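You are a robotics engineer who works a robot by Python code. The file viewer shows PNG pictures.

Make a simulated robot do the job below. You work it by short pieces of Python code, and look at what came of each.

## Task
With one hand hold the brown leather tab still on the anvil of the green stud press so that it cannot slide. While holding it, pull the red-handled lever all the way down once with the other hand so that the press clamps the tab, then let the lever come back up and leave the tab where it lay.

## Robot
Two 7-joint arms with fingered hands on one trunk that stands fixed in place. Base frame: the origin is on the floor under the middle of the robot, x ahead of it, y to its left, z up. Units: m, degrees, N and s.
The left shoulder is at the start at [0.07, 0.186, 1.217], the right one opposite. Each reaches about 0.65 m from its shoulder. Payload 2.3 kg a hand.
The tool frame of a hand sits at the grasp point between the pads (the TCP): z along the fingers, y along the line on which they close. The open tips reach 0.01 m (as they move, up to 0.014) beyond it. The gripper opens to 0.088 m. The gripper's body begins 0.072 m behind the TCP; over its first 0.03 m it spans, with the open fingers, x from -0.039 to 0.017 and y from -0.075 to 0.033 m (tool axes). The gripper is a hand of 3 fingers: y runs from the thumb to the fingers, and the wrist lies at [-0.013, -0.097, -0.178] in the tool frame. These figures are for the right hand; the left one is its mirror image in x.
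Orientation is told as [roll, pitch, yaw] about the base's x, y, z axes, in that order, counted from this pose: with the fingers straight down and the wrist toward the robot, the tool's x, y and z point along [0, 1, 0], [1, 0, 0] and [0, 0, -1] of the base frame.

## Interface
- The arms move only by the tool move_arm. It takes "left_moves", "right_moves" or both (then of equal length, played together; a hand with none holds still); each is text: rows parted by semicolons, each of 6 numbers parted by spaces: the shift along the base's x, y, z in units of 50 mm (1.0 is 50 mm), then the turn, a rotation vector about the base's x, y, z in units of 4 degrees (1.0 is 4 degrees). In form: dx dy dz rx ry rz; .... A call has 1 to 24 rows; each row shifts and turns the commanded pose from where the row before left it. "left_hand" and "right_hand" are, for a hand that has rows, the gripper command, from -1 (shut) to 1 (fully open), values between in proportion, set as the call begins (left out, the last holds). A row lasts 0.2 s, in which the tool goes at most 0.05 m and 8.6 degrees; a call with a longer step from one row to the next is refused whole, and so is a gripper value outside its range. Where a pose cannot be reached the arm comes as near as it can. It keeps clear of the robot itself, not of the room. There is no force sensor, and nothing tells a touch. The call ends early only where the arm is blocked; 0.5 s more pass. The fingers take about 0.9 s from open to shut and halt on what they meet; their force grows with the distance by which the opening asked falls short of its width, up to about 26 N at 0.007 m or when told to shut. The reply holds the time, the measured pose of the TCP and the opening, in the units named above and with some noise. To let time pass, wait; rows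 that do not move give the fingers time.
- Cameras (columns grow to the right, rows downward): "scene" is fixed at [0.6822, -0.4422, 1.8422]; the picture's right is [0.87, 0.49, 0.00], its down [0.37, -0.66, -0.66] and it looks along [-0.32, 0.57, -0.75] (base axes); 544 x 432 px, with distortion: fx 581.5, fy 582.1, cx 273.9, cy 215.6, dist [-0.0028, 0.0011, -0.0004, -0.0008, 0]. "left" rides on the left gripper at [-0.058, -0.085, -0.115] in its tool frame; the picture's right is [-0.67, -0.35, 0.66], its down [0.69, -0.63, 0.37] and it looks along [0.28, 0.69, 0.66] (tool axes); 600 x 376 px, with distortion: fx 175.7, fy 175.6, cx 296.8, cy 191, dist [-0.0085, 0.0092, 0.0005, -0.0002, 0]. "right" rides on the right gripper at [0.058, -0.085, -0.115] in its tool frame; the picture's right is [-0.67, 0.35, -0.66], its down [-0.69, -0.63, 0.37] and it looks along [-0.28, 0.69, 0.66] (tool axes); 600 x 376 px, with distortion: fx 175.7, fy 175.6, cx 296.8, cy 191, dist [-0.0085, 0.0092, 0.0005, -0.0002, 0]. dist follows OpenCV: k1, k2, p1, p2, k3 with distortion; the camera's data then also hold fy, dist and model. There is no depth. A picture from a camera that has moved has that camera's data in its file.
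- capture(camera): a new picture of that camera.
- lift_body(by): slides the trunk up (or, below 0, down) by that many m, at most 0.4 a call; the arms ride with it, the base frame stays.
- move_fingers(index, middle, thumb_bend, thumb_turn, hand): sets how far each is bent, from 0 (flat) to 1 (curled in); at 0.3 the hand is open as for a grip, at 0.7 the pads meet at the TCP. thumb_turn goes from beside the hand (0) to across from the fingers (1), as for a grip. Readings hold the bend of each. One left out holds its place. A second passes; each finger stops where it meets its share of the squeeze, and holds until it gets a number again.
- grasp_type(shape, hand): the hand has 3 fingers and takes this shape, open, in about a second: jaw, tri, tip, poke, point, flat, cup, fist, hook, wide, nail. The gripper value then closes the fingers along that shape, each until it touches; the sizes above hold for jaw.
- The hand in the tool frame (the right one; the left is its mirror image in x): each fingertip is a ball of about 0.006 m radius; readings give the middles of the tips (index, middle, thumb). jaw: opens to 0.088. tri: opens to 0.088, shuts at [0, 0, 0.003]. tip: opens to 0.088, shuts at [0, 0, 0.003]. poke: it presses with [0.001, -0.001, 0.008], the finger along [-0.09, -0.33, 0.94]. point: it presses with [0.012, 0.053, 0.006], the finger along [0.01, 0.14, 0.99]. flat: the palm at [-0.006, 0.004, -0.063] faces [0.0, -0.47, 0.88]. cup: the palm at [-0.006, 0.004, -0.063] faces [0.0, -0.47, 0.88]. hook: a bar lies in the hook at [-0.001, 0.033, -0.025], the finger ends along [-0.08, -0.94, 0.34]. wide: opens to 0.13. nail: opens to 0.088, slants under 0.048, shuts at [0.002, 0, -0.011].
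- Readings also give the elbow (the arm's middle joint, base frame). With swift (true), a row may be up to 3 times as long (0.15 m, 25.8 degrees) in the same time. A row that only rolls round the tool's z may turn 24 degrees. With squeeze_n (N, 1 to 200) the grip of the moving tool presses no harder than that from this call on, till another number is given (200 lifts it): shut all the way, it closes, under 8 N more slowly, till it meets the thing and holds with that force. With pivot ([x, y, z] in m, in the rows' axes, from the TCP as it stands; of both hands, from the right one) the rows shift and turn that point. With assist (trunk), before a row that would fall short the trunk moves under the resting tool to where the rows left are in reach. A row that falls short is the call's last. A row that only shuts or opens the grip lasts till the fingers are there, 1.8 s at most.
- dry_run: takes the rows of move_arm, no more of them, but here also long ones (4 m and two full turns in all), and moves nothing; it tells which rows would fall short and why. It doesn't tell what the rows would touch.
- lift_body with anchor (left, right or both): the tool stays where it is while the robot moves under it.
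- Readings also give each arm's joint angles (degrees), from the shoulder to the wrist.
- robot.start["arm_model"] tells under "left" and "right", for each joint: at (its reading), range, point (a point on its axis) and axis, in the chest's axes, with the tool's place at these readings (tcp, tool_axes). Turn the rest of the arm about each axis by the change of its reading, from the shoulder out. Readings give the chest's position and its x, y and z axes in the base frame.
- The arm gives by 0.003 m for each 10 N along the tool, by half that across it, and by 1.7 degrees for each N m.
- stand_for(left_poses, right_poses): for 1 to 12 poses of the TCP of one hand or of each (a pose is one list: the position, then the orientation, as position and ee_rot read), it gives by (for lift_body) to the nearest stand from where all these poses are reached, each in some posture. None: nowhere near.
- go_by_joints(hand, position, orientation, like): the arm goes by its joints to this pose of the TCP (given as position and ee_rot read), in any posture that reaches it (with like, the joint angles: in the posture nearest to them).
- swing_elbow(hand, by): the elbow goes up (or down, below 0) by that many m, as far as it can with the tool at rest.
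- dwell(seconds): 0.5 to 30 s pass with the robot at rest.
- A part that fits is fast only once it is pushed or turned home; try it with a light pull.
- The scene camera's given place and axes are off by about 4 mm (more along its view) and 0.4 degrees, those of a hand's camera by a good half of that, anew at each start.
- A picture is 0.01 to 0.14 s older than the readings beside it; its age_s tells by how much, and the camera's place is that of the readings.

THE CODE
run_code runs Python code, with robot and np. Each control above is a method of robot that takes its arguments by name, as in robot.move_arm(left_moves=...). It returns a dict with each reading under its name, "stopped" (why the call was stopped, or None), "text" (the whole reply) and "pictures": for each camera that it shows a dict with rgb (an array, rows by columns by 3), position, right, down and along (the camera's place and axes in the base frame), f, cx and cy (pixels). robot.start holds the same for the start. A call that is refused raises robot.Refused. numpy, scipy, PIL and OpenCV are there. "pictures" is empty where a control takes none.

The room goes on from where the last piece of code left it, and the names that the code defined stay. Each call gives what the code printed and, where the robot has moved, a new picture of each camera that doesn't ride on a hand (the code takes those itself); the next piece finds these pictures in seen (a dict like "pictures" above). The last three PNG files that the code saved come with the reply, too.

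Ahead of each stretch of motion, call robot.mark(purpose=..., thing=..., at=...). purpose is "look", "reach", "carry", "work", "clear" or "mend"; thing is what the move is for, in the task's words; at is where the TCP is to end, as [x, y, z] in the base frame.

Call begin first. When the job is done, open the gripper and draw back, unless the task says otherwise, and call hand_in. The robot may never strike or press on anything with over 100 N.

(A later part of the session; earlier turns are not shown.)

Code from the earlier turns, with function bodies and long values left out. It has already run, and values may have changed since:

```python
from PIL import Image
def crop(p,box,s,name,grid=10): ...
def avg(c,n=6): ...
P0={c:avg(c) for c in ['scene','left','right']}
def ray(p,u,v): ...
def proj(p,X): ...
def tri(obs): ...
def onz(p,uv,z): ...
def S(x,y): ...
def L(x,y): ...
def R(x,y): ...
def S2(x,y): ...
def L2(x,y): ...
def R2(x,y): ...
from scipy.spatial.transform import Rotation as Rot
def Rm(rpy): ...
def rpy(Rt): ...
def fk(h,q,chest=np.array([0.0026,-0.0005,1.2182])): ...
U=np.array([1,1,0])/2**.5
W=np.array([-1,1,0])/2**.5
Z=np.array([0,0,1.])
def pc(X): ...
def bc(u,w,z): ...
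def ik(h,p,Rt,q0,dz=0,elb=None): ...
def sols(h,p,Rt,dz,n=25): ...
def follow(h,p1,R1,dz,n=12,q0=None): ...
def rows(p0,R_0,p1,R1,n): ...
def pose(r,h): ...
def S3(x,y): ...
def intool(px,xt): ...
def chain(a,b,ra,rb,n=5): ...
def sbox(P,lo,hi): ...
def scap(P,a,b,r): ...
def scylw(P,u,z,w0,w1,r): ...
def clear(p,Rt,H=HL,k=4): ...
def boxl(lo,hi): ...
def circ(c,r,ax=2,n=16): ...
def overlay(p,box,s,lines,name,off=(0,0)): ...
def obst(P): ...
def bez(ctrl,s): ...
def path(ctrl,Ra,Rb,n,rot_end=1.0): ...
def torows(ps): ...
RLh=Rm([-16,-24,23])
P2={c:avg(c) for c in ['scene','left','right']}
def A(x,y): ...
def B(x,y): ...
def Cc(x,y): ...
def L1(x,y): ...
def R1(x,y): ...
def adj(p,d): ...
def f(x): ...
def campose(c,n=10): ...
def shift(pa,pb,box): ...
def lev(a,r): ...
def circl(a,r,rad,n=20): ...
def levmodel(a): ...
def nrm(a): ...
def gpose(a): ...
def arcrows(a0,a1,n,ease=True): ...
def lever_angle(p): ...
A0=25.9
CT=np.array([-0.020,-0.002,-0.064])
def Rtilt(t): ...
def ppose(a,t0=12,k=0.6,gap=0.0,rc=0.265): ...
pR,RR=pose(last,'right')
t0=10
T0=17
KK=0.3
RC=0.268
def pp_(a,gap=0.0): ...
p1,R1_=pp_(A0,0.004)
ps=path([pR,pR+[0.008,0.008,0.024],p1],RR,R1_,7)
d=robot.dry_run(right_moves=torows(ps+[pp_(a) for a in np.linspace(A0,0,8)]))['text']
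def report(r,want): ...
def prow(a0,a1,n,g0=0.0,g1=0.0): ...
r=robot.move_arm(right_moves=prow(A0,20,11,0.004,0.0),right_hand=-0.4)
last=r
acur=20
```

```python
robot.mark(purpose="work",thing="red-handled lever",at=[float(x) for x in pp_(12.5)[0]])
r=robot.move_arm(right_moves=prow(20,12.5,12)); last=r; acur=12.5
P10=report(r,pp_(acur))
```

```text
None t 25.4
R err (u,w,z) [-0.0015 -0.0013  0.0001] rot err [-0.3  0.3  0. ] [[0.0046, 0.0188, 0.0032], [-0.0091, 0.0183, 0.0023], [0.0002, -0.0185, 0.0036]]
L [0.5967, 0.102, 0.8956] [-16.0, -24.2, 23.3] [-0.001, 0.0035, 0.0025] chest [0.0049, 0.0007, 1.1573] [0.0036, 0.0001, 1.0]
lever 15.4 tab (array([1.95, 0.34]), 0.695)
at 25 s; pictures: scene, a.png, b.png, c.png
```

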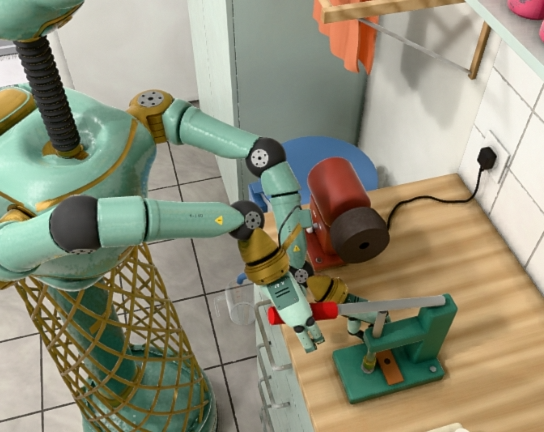

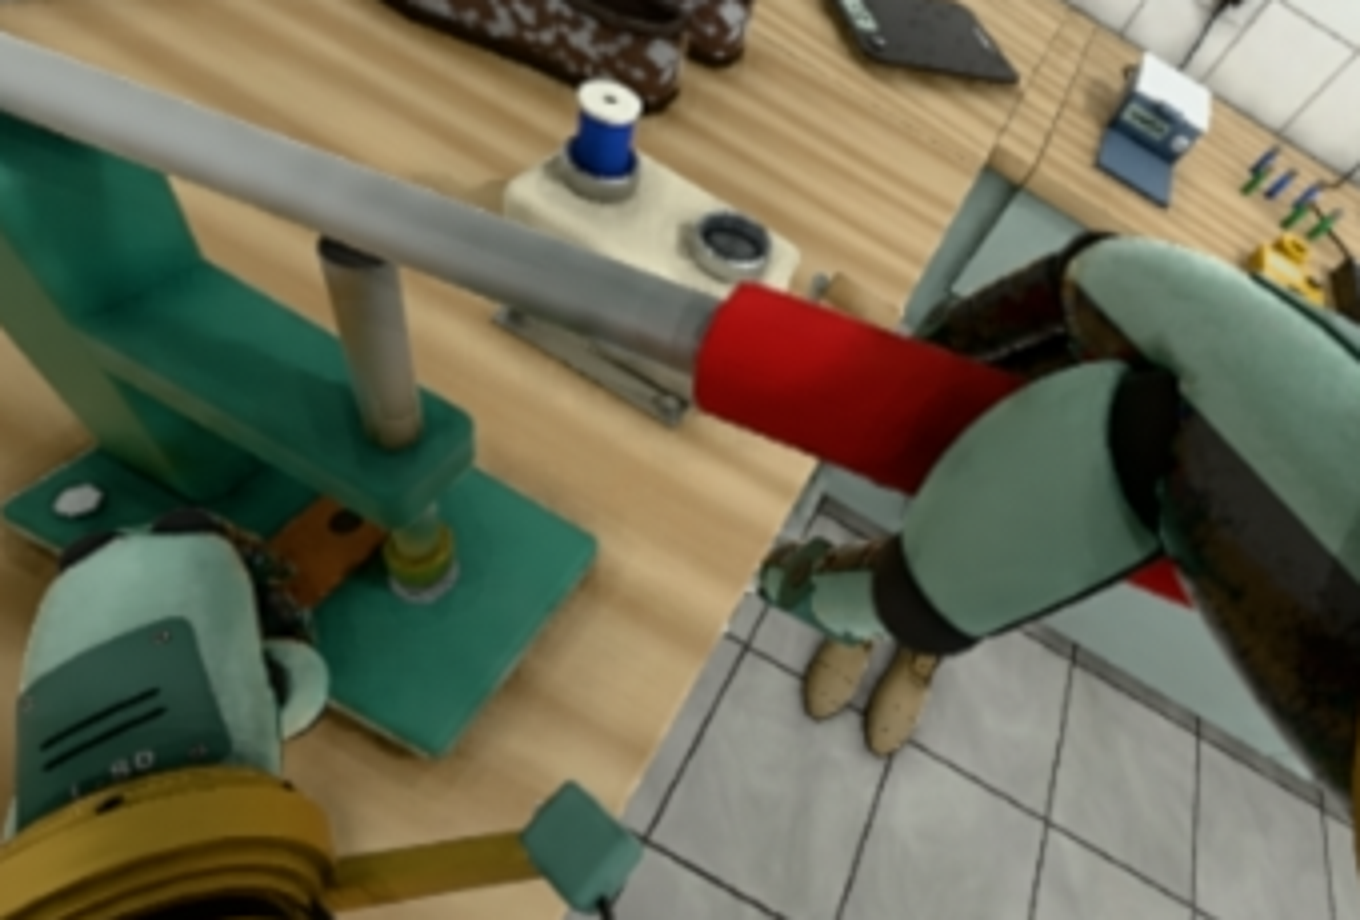

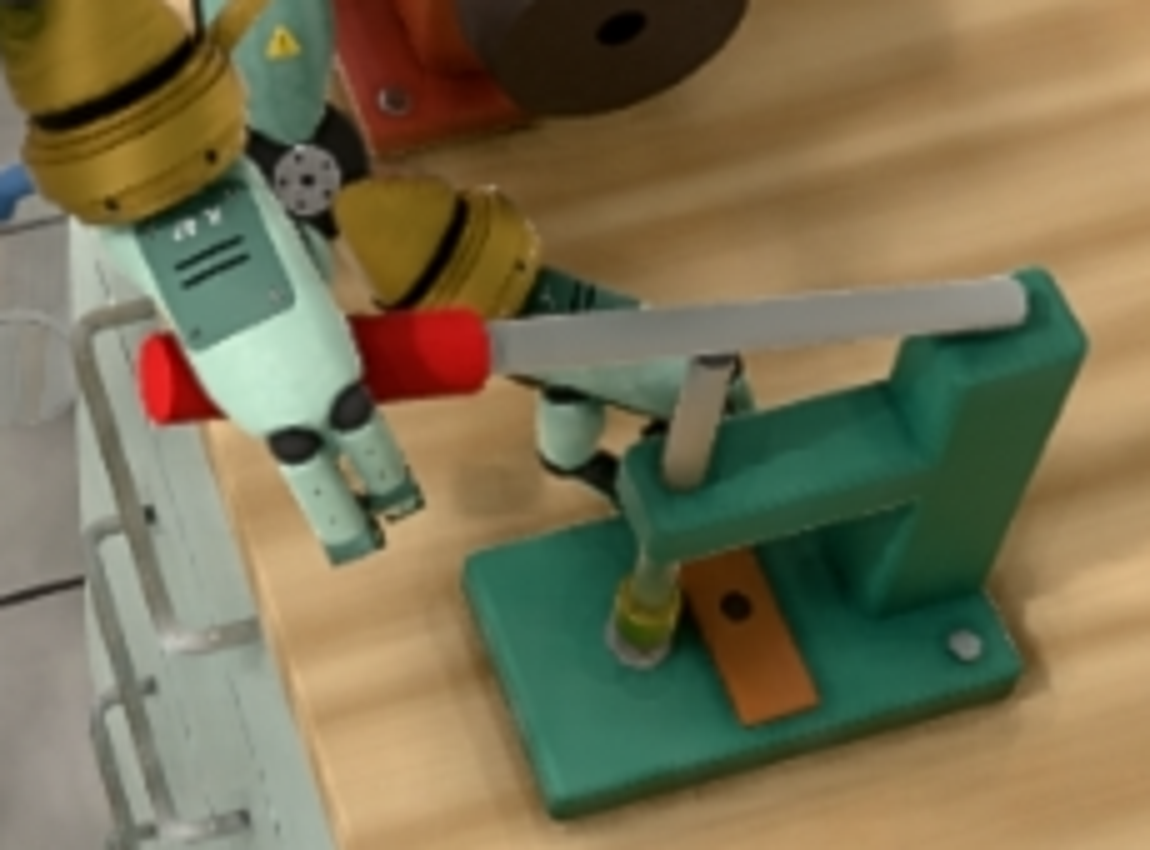

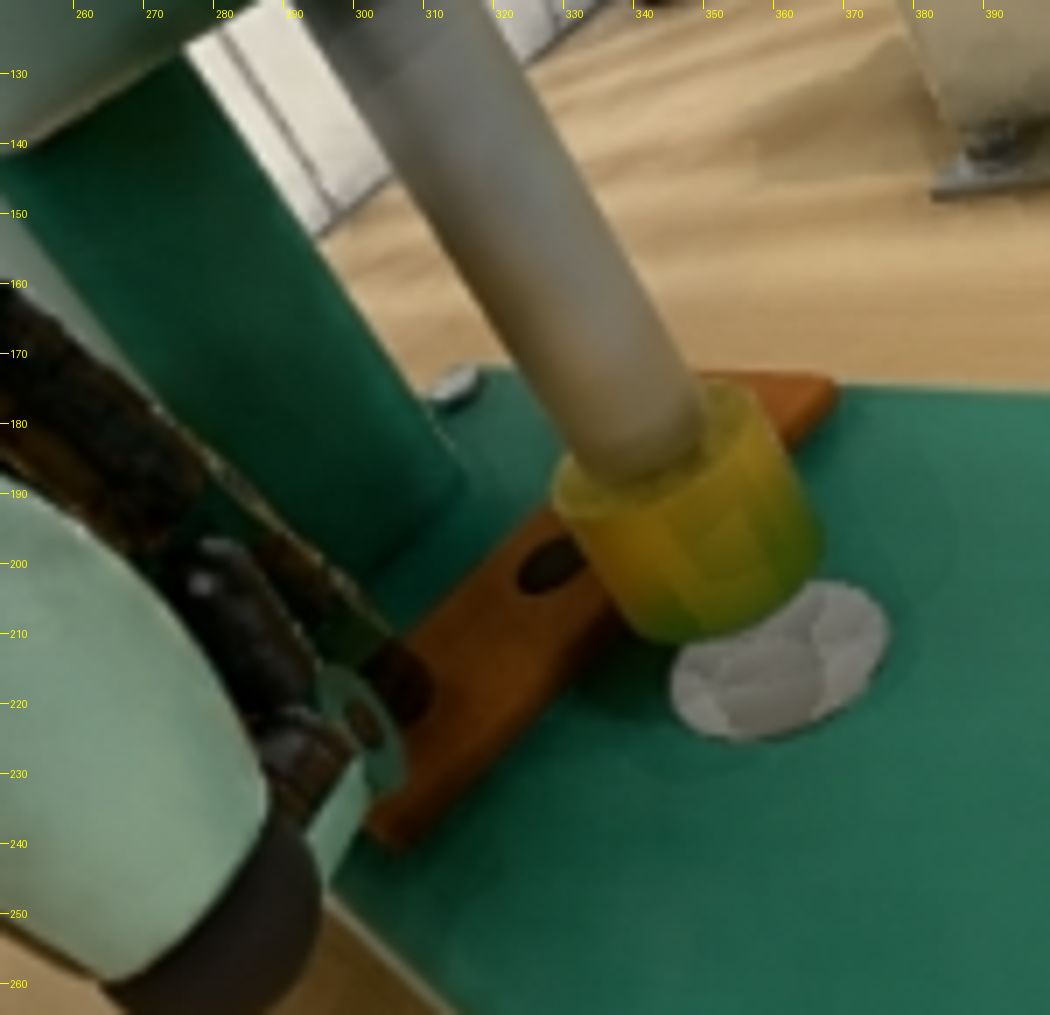

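```python
robot.mark(purpose="work",thing="red-handled lever",at=[float(x) for x in pp_(7)[0]])
r=robot.move_arm(right_moves=prow(12.5,7,9)); last=r; acur=7
P11=report(r,pp_(acur))
```

```text
None t 27.5
R err (u,w,z) [-0.0025  0.0006  0.0032] rot err [-0.3  0.2  0.2] [[0.0046, 0.0188, 0.0032], [-0.0091, 0.0183, 0.0023], [0.0002, -0.0185, 0.0036]]
L [0.5966, 0.102, 0.8957] [-16.0, -24.2, 23.3] [-0.001, 0.0035, 0.0025] chest [0.0049, 0.0005, 1.1574] [0.0036, -0.0001, 1.0]
lever 10.44 tab (array([1.91, 0.28]), 0.837)
at 27 s; pictures: scene, a.png, b.png, c.png
```

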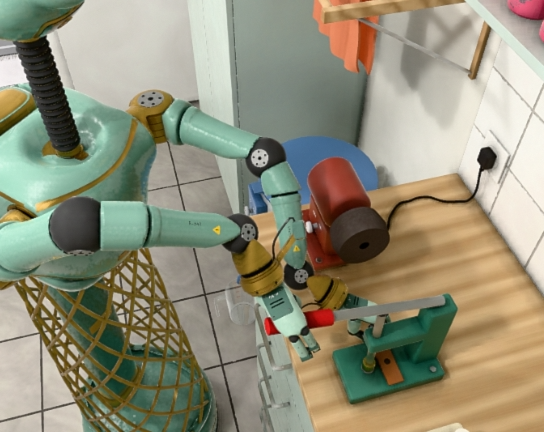

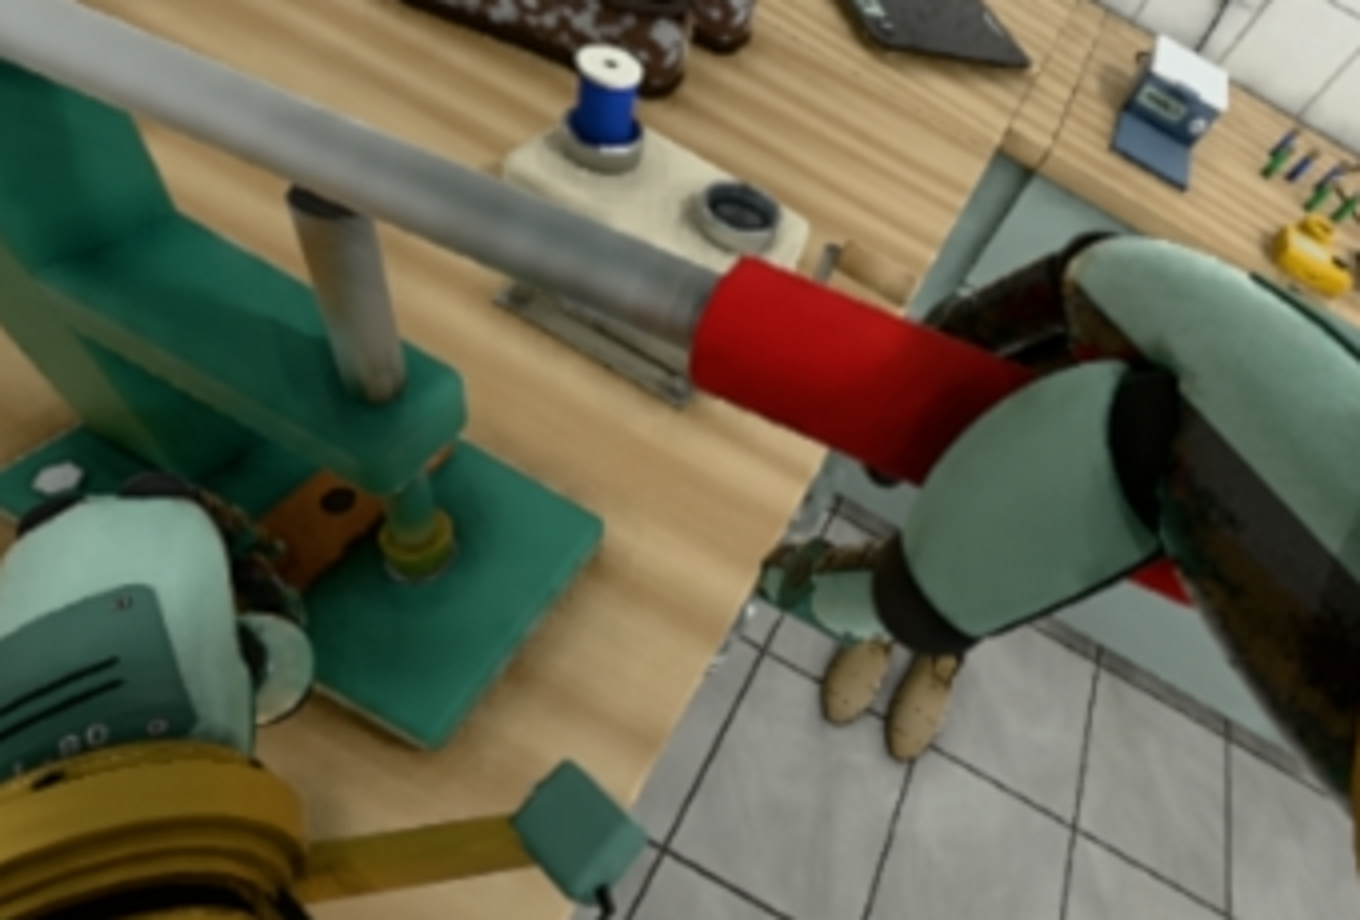

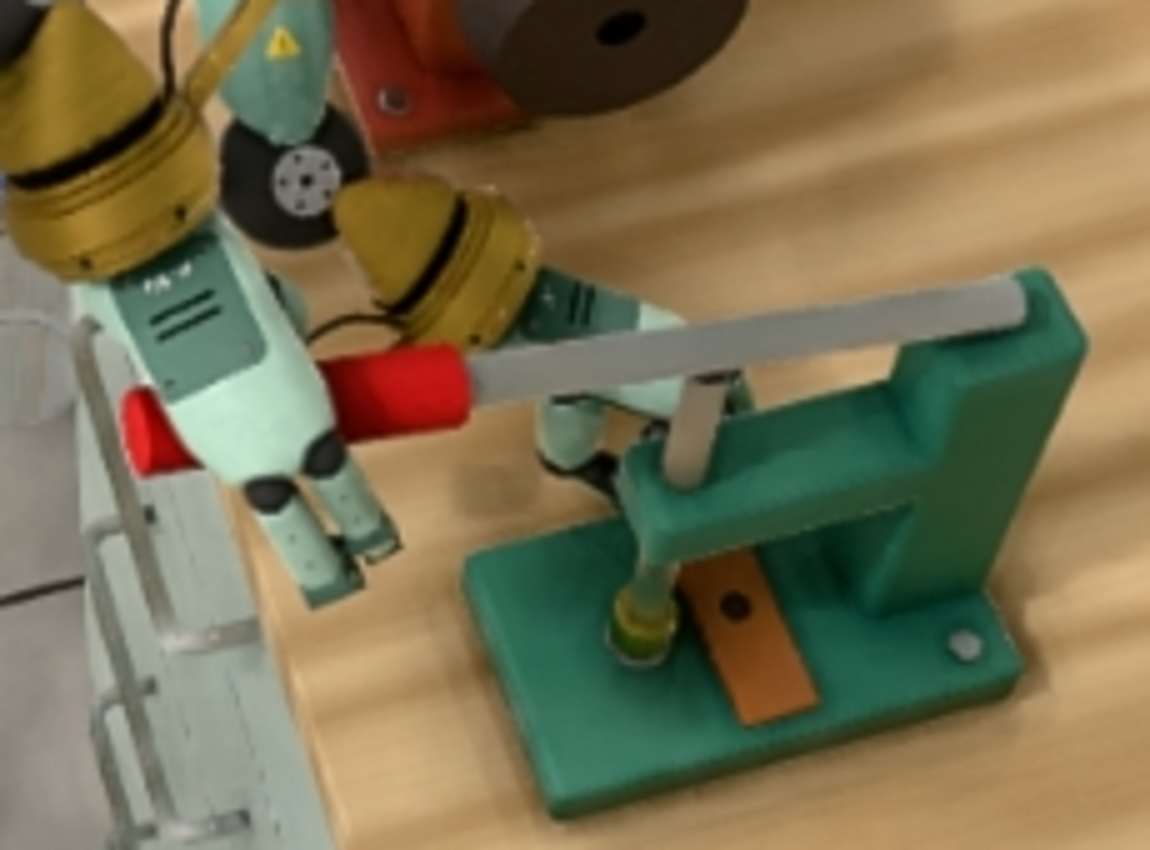

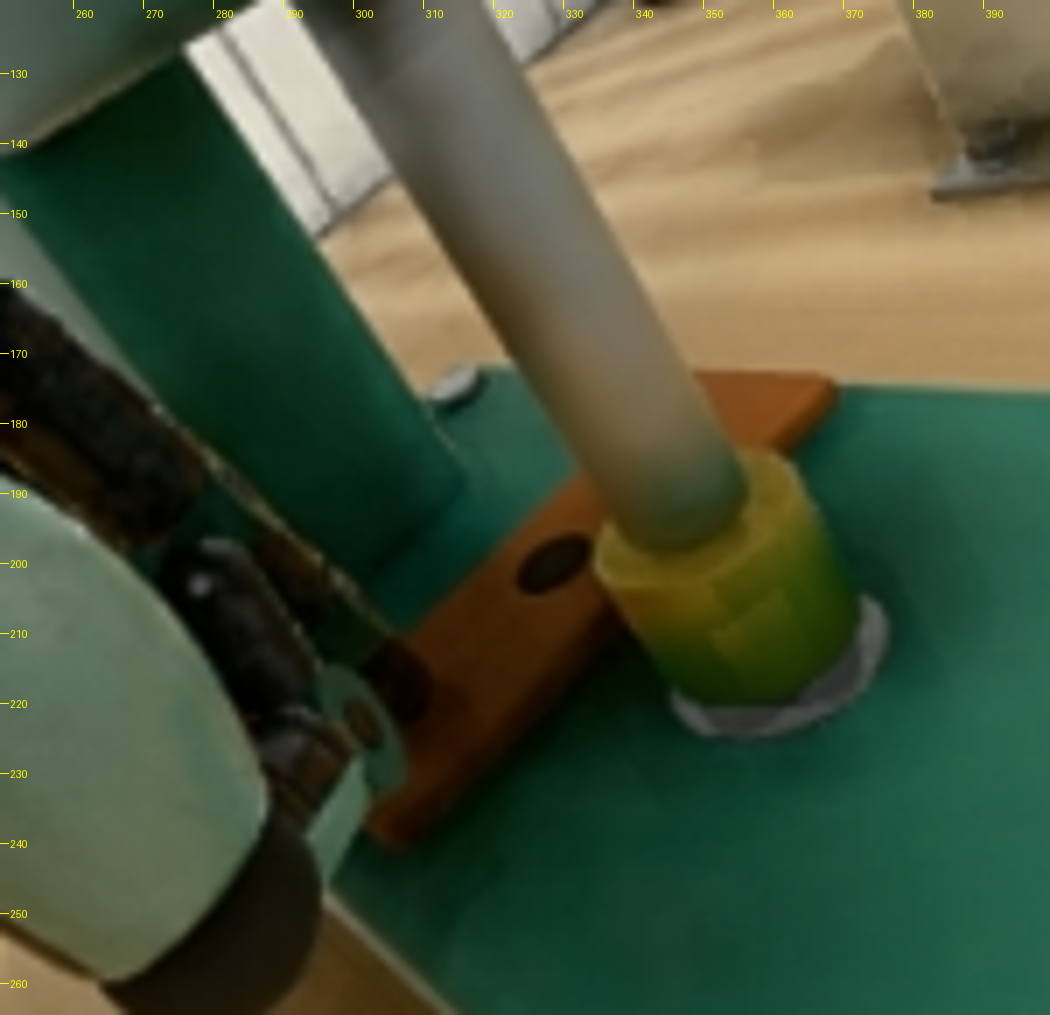

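```python
robot.mark(purpose="work",thing="red-handled lever",at=[float(x) for x in pp_(5.3)[0]])
r=robot.move_arm(right_moves=prow(7,5.3,4)); last=r; acur=5.3
P12=report(r,pp_(acur))
print('collar shift px',shift(P11['scene'],P12['scene'],(322,305,346,328)),'punch px',shift(P11['left'],P12['left'],(333,180,366,208)))
print('px per degree',proj(P11['scene'],bc(*lev(9.4,0.19)))-proj(P11['scene'],bc(*lev(10.4,0.19))))
```

```text
None t 28.4
R err (u,w,z) [-0.0031  0.0008  0.0072] rot err [-0.9  0.8  0.2] [[0.0046, 0.0188, 0.0032], [-0.0091, 0.0183, 0.0023], [0.0002, -0.0185, 0.0036]]
L [0.5955, 0.1024, 0.8945] [-16.0, -24.2, 23.4] [-0.001, 0.0035, 0.0025] chest [0.0033, 0.0022, 1.158] [0.0026, 0.0009, 1.0]
lever 10.49 tab (array([1.87, 0.15]), 0.844)
collar shift px (array([ 0.06, -0.09]), 0.989) punch px (array([ 0.53, -0.46]), 0.979)
px per degree [[-0.53257009  1.2534763 ]]
at 28 s; pictures: scene, a.png, b.png, c.png
```

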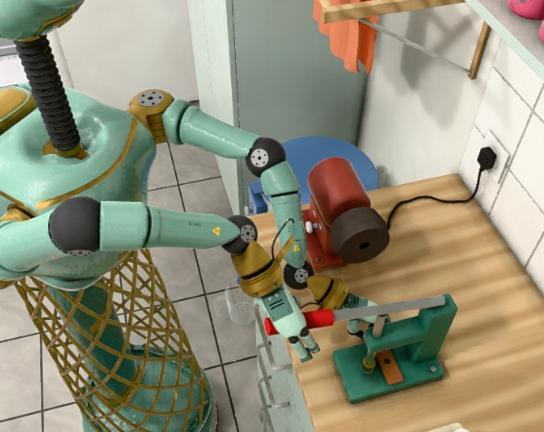

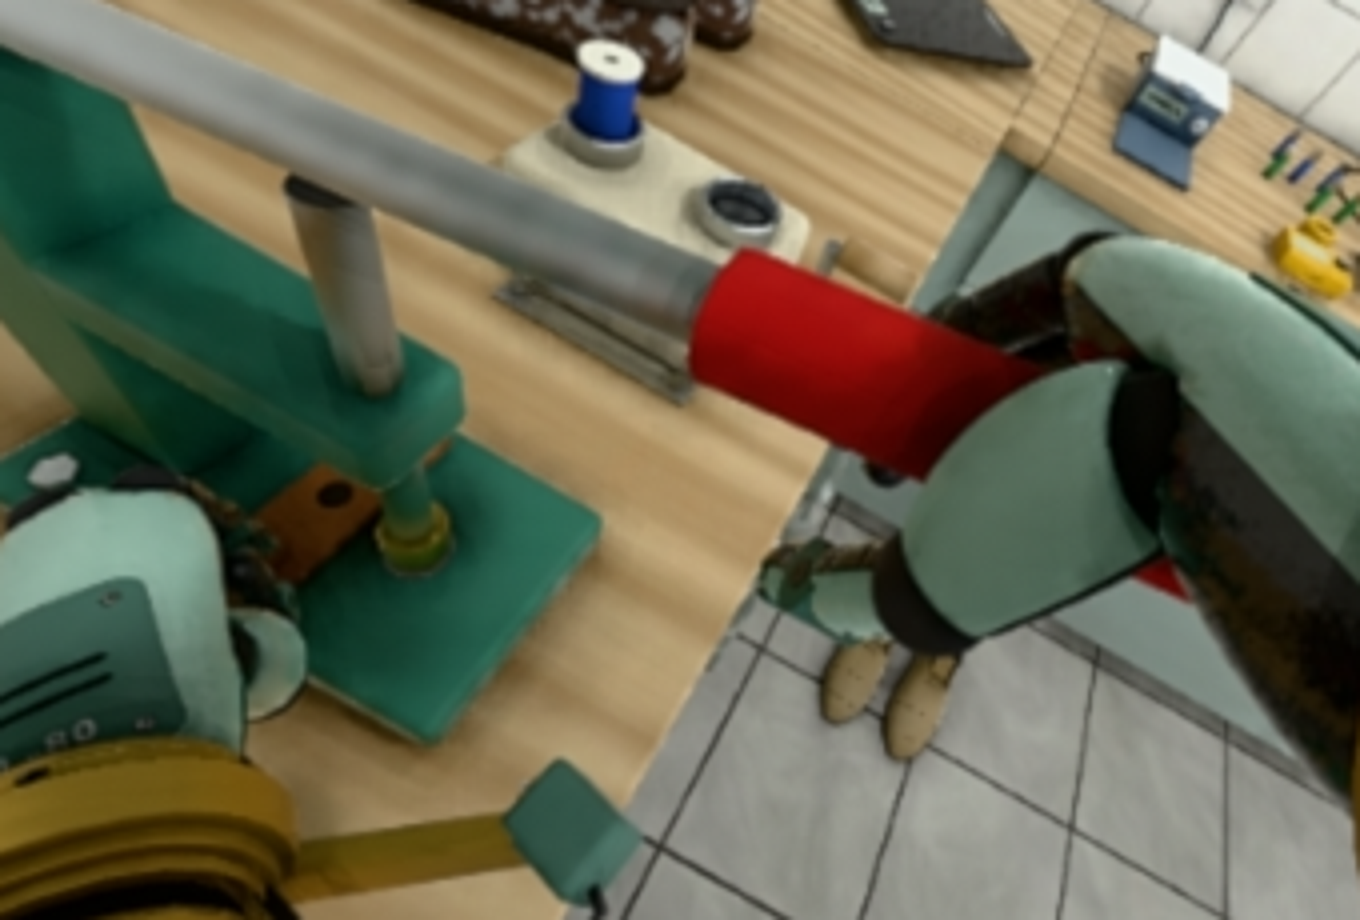

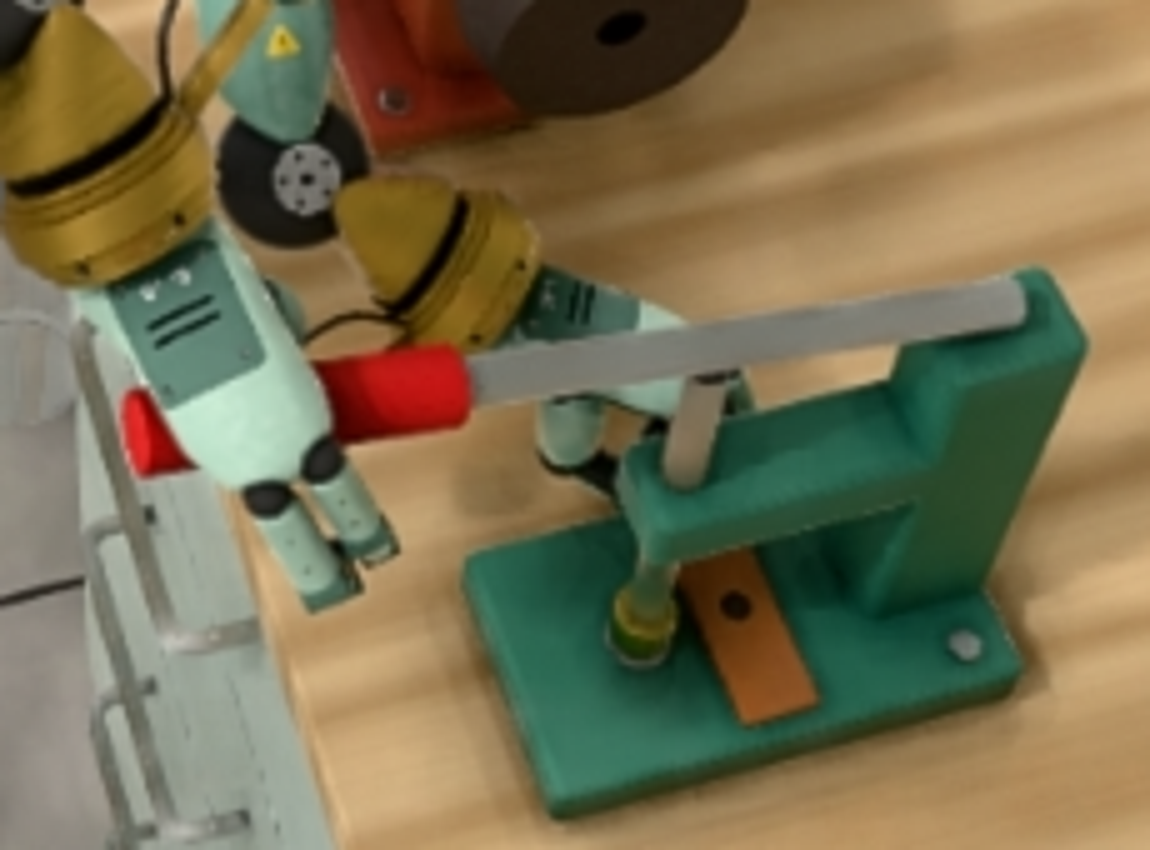

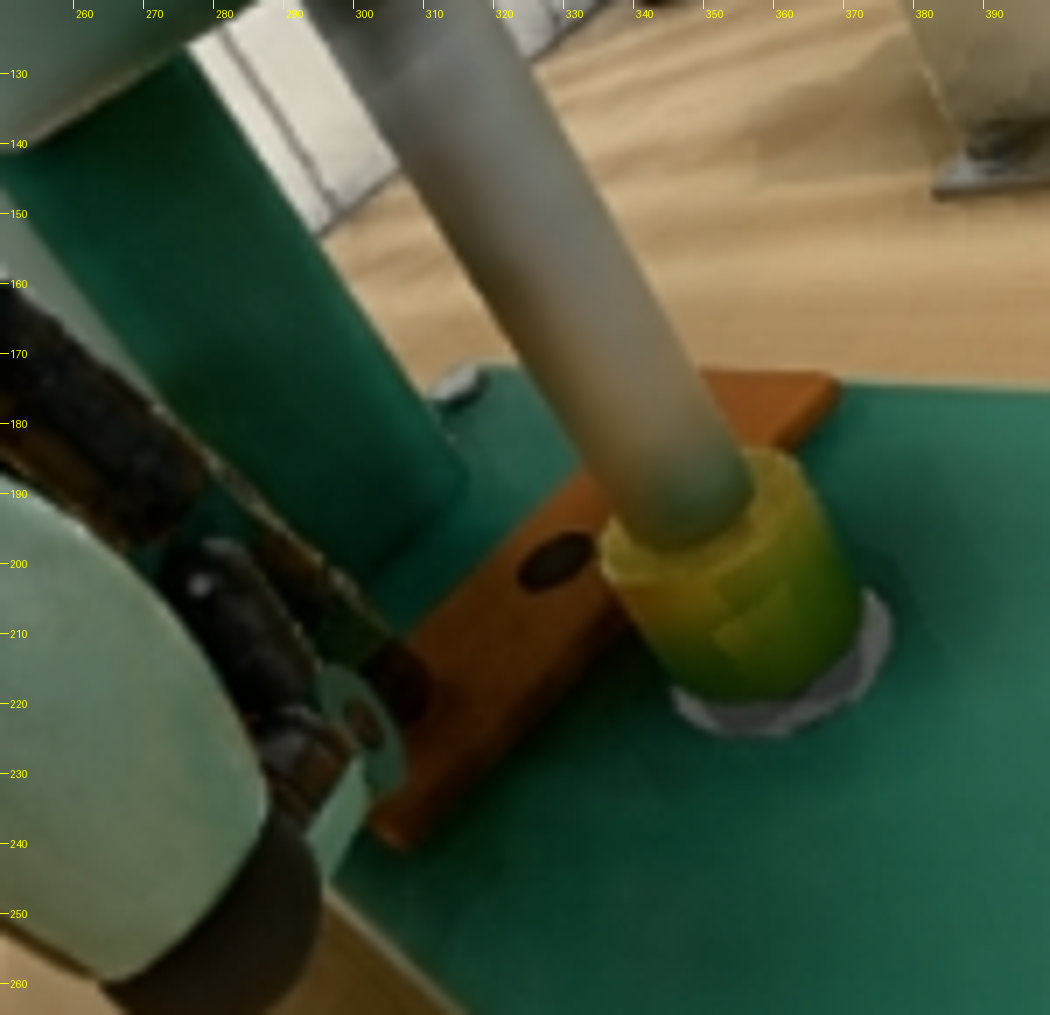

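```python
robot.mark(purpose="work",thing="red-handled lever",at=[float(x) for x in pp_(25.5)[0]])
r=robot.move_arm(right_moves=prow(5.3,25.5,18)); last=r; acur=25.5
P13=report(r,pp_(acur))
print('collar vs rest',shift(P2['scene'],P13['scene'],(343,291,362,300)),'brass',shift(P2['scene'],P13['scene'],(362,348,378,366)))
```

```text
None t 32.4
R err (u,w,z) [-0.0005  0.0014  0.0013] rot err [ 0.2  0.2 -0.2] [[0.0046, 0.0188, 0.0032], [-0.0091, 0.0183, 0.0023], [0.0002, -0.0185, 0.0036]]
L [0.5957, 0.1022, 0.8945] [-16.0, -24.2, 23.4] [-0.001, 0.0035, 0.0025] chest [0.0041, 0.0006, 1.1578] [0.0036, 0.0004, 1.0]
lever 25.47 tab (array([ 1.5 , -0.09]), 0.972)
collar vs rest (array([-0.05,  0.02]), 0.999) brass (array([-0.03, -0.08]), 0.943)
at 32 s; pictures: scene, a.png, b.png, c.png
```

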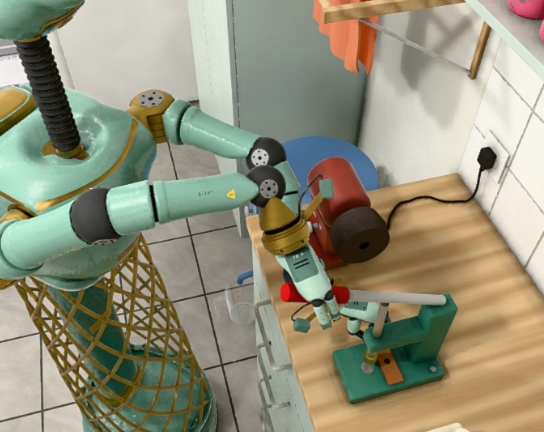

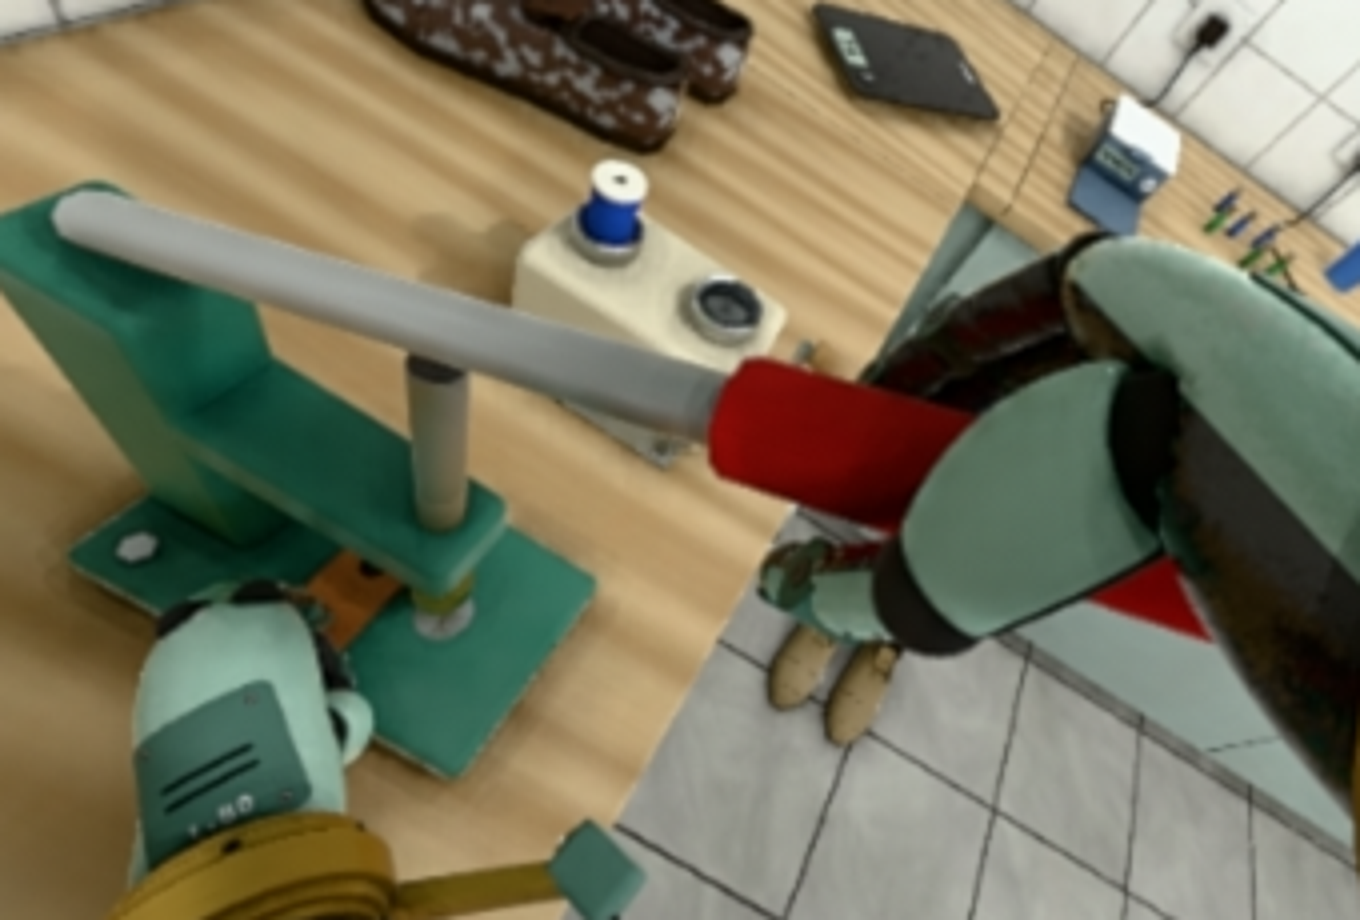

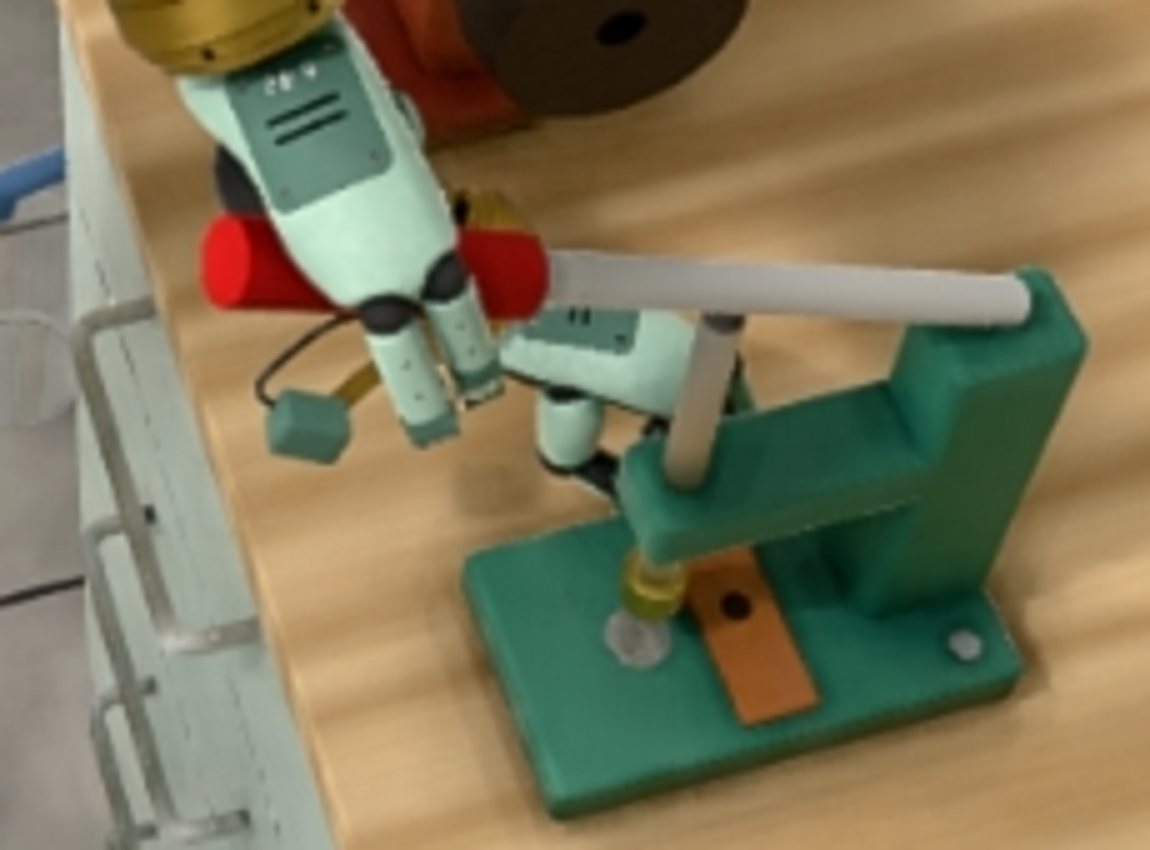

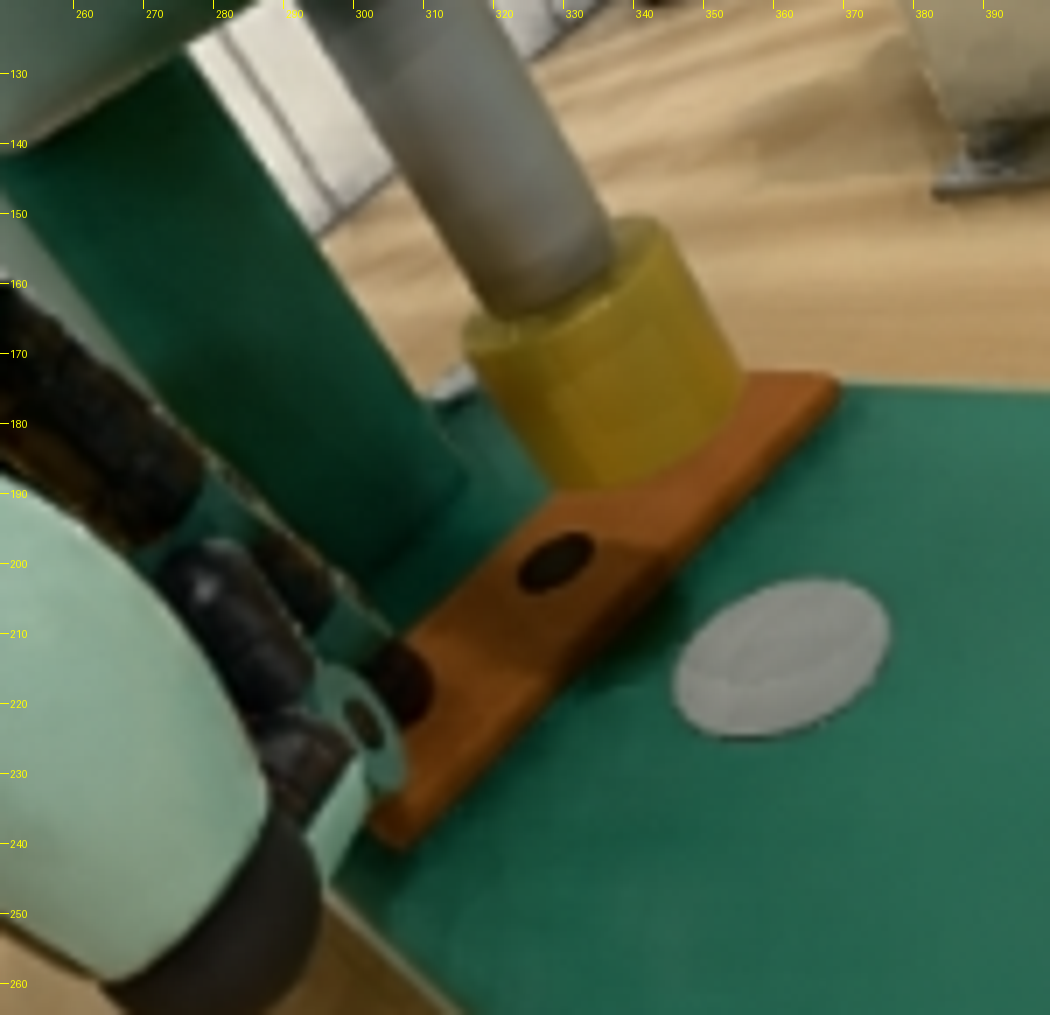

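```python
pLc=pose(last,'left')[0]-[0,0,0.004]
up=pLc+[0,0,0.018]+0.002*W
endL=bc(-0.08,0.165,1.16); RLe=Rm([-6,-10,9])
PL=[(pLc,RLh),(pLc+[0,0,0.004],RLh),(pLc+[0,0,0.009],RLh)]
seg=[]
rv=Rot.from_matrix(RLe@RLh.T).as_rotvec()
for t in np.linspace(0,1,13):
    s=0.5*t+0.5*(3*t*t-2*t**3); a=np.clip((s-0.25)/0.75,0,1)
    seg.append((bez([up,bc(-0.005,0.05,0.97),bc(-0.045,0.12,1.07),endL],s),Rot.from_rotvec(rv*a).as_matrix()@RLh))
PL+=seg
pRc,RRc=pp_(25.5)
endR=bc(-0.285,-0.005,1.245); RRe=Rm([15,0,-30])
PR=[(pRc,RRc)]*3
rv=Rot.from_matrix(RRe@RRc.T).as_rotvec()
for t in np.linspace(0,1,13):
    s=0.5*t+0.5*(3*t*t-2*t**3); a=np.clip((s-0.55)/0.45,0,1)
    PR.append((bez([pRc,pRc-0.05*U+0.045*Z,endR],s),Rot.from_rotvec(rv*a).as_matrix()@RRc))
for (p,Rt),(p2,R2_) in zip(PL,PR):
    c=[x for x in clear(p,Rt,k=8) if x[2] not in('rhand','plate')][:1]
    print(pc(p).round(3),c,'| rim in right tool',(R2_.T@(bc(*(lev(A0,0.29)+nrm(A0)*0.0125))-p2)).round(3))
d=robot.dry_run(left_moves=torows(PL),right_moves=torows(PR))['text']; print(d)
if d.startswith('every row'):
    robot.mark(purpose="clear",thing="brown leather tab and red-handled lever",at=[float(x) for x in endL])
    r=robot.move_arm(left_moves=torows(PL),right_moves=torows(PR),right_hand=1)
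    print(r['stopped'])
    if r['stopped'] is None: r=robot.grasp_type(shape="jaw",hand="left")
    last=r; print(r['text'])
    PE={c:avg(c) for c in ['scene','left','right']}
    print('tab end',shift(P0['scene'],PE['scene'],(380,368,404,388)),'hole',shift(P0['scene'],PE['scene'],(380,355,392,367)),'collar',shift(P0['scene'],PE['scene'],(343,291,362,300)),'grinder',shift(P0['scene'],PE['scene'],(330,205,392,265)))
    crop(PE['scene'],(270,270,470,420),5,'a.png')
    Image.fromarray(PE['left']['rgb']).resize((1200,752),Image.LANCZOS).save('b.png')
```

```text
[0.003 0.033 0.89 ] [(0.015, 'index', 'ram')] | rim in right tool [-0.035 -0.002 -0.08 ]
[0.003 0.033 0.894] [(0.015, 'index', 'ram')] | rim in right tool [-0.035 -0.002 -0.08 ]
[0.003 0.033 0.9  ] [(0.015, 'index', 'ram')] | rim in right tool [-0.035 -0.002 -0.08 ]
[0.003 0.035 0.908] [(0.016, 'index', 'arm')] | rim in right tool [-0.035 -0.002 -0.08 ]
[0.001 0.038 0.918] [(0.018, 'index', 'arm')] | rim in right tool [-0.031 -0.002 -0.074]
[-0.001  0.043  0.932] [(0.022, 'index', 'arm')] | rim in right tool [-0.026 -0.002 -0.066]
[-0.006  0.05   0.95 ] [(0.026, 'wrist', 'wheel')] | rim in right tool [-0.019 -0.002 -0.055]
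[-0.012  0.061  0.972] [(0.029, 'wrist', 'wheel')] | rim in right tool [-0.01  -0.002 -0.043]
[-0.019  0.074  0.997] [(0.035, 'palm', 'wheel')] | rim in right tool [ 0.    -0.002 -0.029]
[-0.028  0.089  1.024] [(0.043, 'palm', 'wheel')] | rim in right tool [ 0.012 -0.003 -0.014]
[-0.038  0.105  1.051] [(0.054, 'middle', 'wheel')] | rim in right tool [ 0.025 -0.002  0.002]
[-0.049  0.12   1.079] [(0.059, 'middle', 'wheel')] | rim in right tool [0.038 0.    0.018]
[-0.058  0.135  1.104] [(0.075, 'middle', 'wheel')] | rim in right tool [0.052 0.005 0.034]
[-0.067  0.148  1.127] [(0.093, 'middle', 'wheel')] | rim in right tool [0.065 0.01  0.047]
[-0.075  0.158  1.146] [(0.111, 'middle', 'wheel')] | rim in right tool [0.076 0.016 0.059]
[-0.08   0.165  1.16 ] [(0.125, 'middle', 'wheel')] | rim in right tool [0.084 0.021 0.068]
every row is in reach
left fingertips at the last pose, as now bent (base frame): [[0.448, 0.136, 1.159], [0.433, 0.148, 1.199], [0.435, 0.134, 1.195]]
right fingertips at the last pose, as now bent (base frame): [[0.437, -0.133, 1.244], [0.431, -0.145, 1.241], [0.402, -0.119, 1.243]]
None
time: 36.9
left_position: [0.4436, 0.1384, 1.1618]
left_ee_rot: [-6.1, -10.0, 9.1]
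left_opening: 0.0795
left_shape: jaw
left_bend: [0.33, 0.36, 0.33, 0.97]
left_fingertips: [[-0.005, 0.0452, 0.0036], [0.0087, 0.043, 0.0037], [-0.0013, -0.0461, 0.003]]
left_joint angles: [157.5, 34.0, 46.1, 109.6, -84.2, -56.2, 77.5]
left_elbow: [0.1618, 0.2997, 1.3318]
right_position: [0.4191, -0.1284, 1.2473]
right_ee_rot: [15.0, -0.3, -29.9]
right_opening: 0.0878
right_shape: jaw
right_bend: [0.3, 0.3, 0.3, 0.97]
right_fingertips: [[0.0052, 0.049, 0.0021], [-0.0089, 0.0499, 0.003], [0.0001, -0.0504, 0.0007]]
right_joint angles: [160.2, 26.8, 56.5, 87.3, -65.7, -80.3, 82.0]
right_elbow: [0.1523, -0.2698, 1.3538]
trunk travel left (down, up): [-0.715, 0.125]
chest position: [0.0046, 0.0005, 1.1575]
chest axes: [[1.0, 0.0, -0.0041], [0.0, 1.0, -0.0002], [0.0041, 0.0002, 1.0]]
tab end (array([1.63, 0.08]), 0.922) hole (array([1.62, 0.04]), 0.977) collar (array([-0.02,  0.1 ]), 0.999) grinder (array([0.01, 0.15]), 0.924)
at 37 s; pictures: scene, a.png, b.png
```

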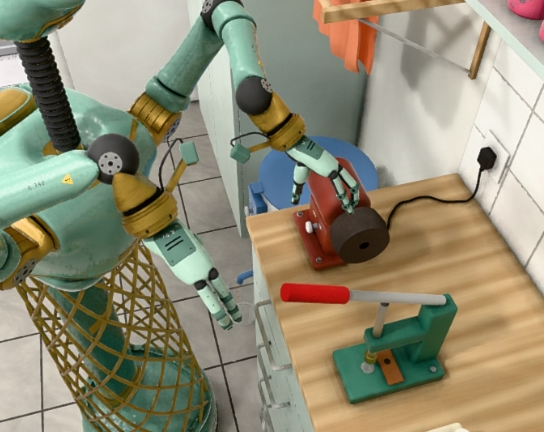

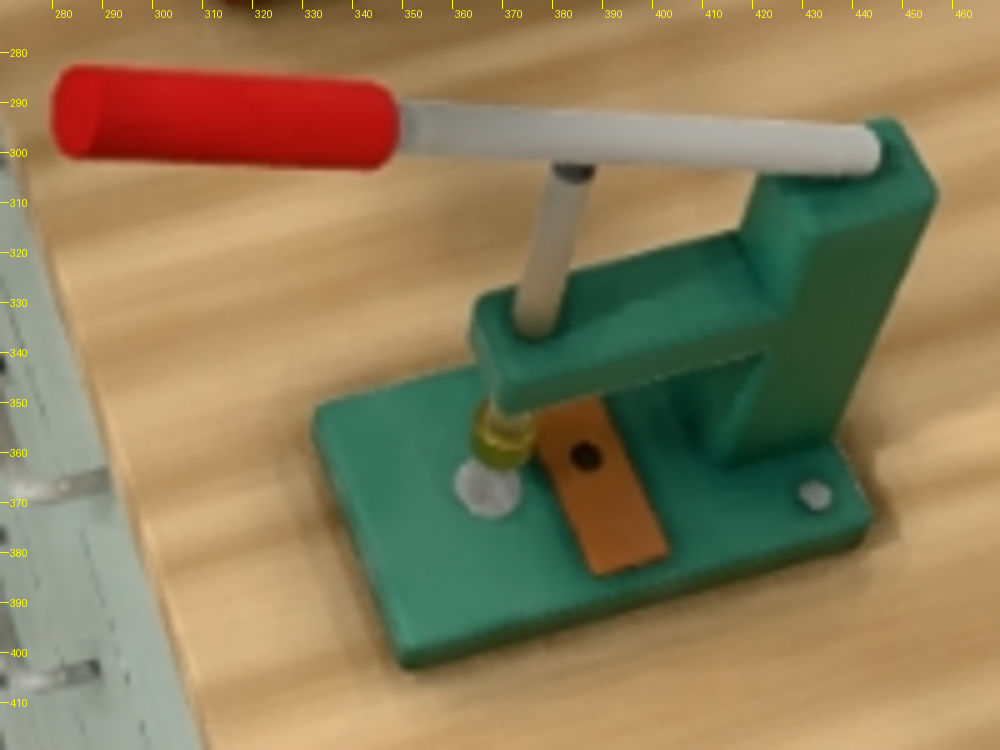

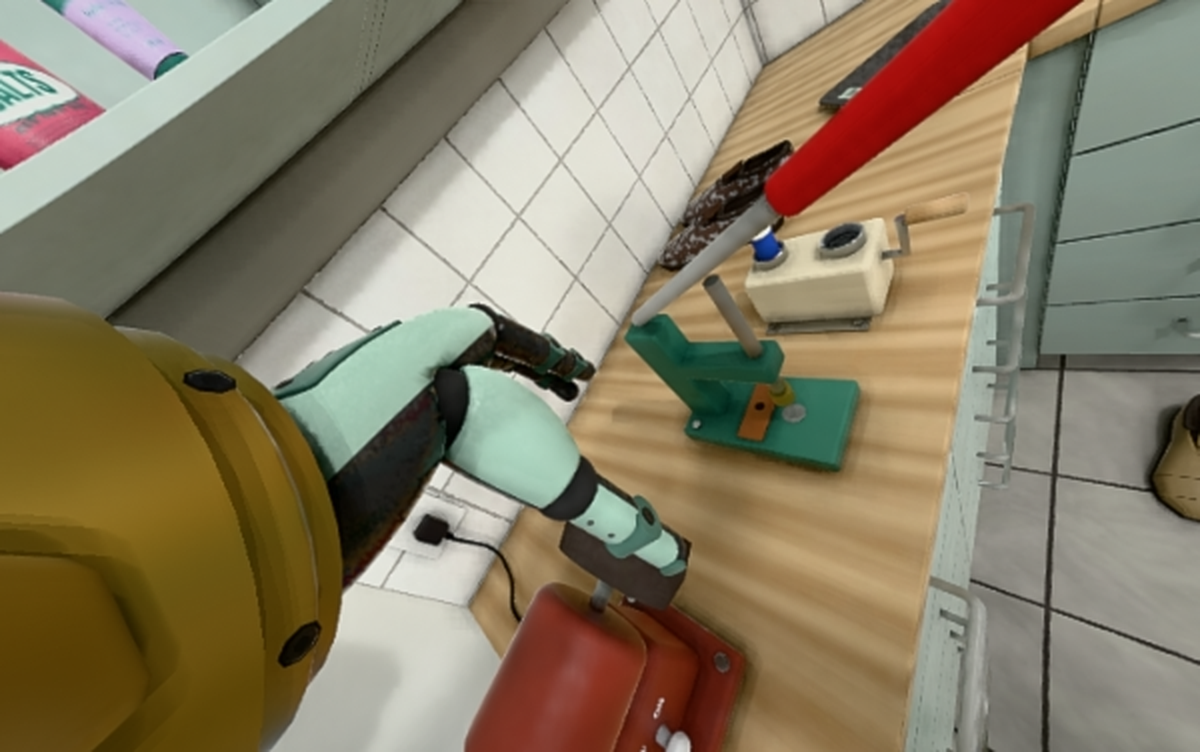

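Request:
hand_in()

```text
Handed in.
```

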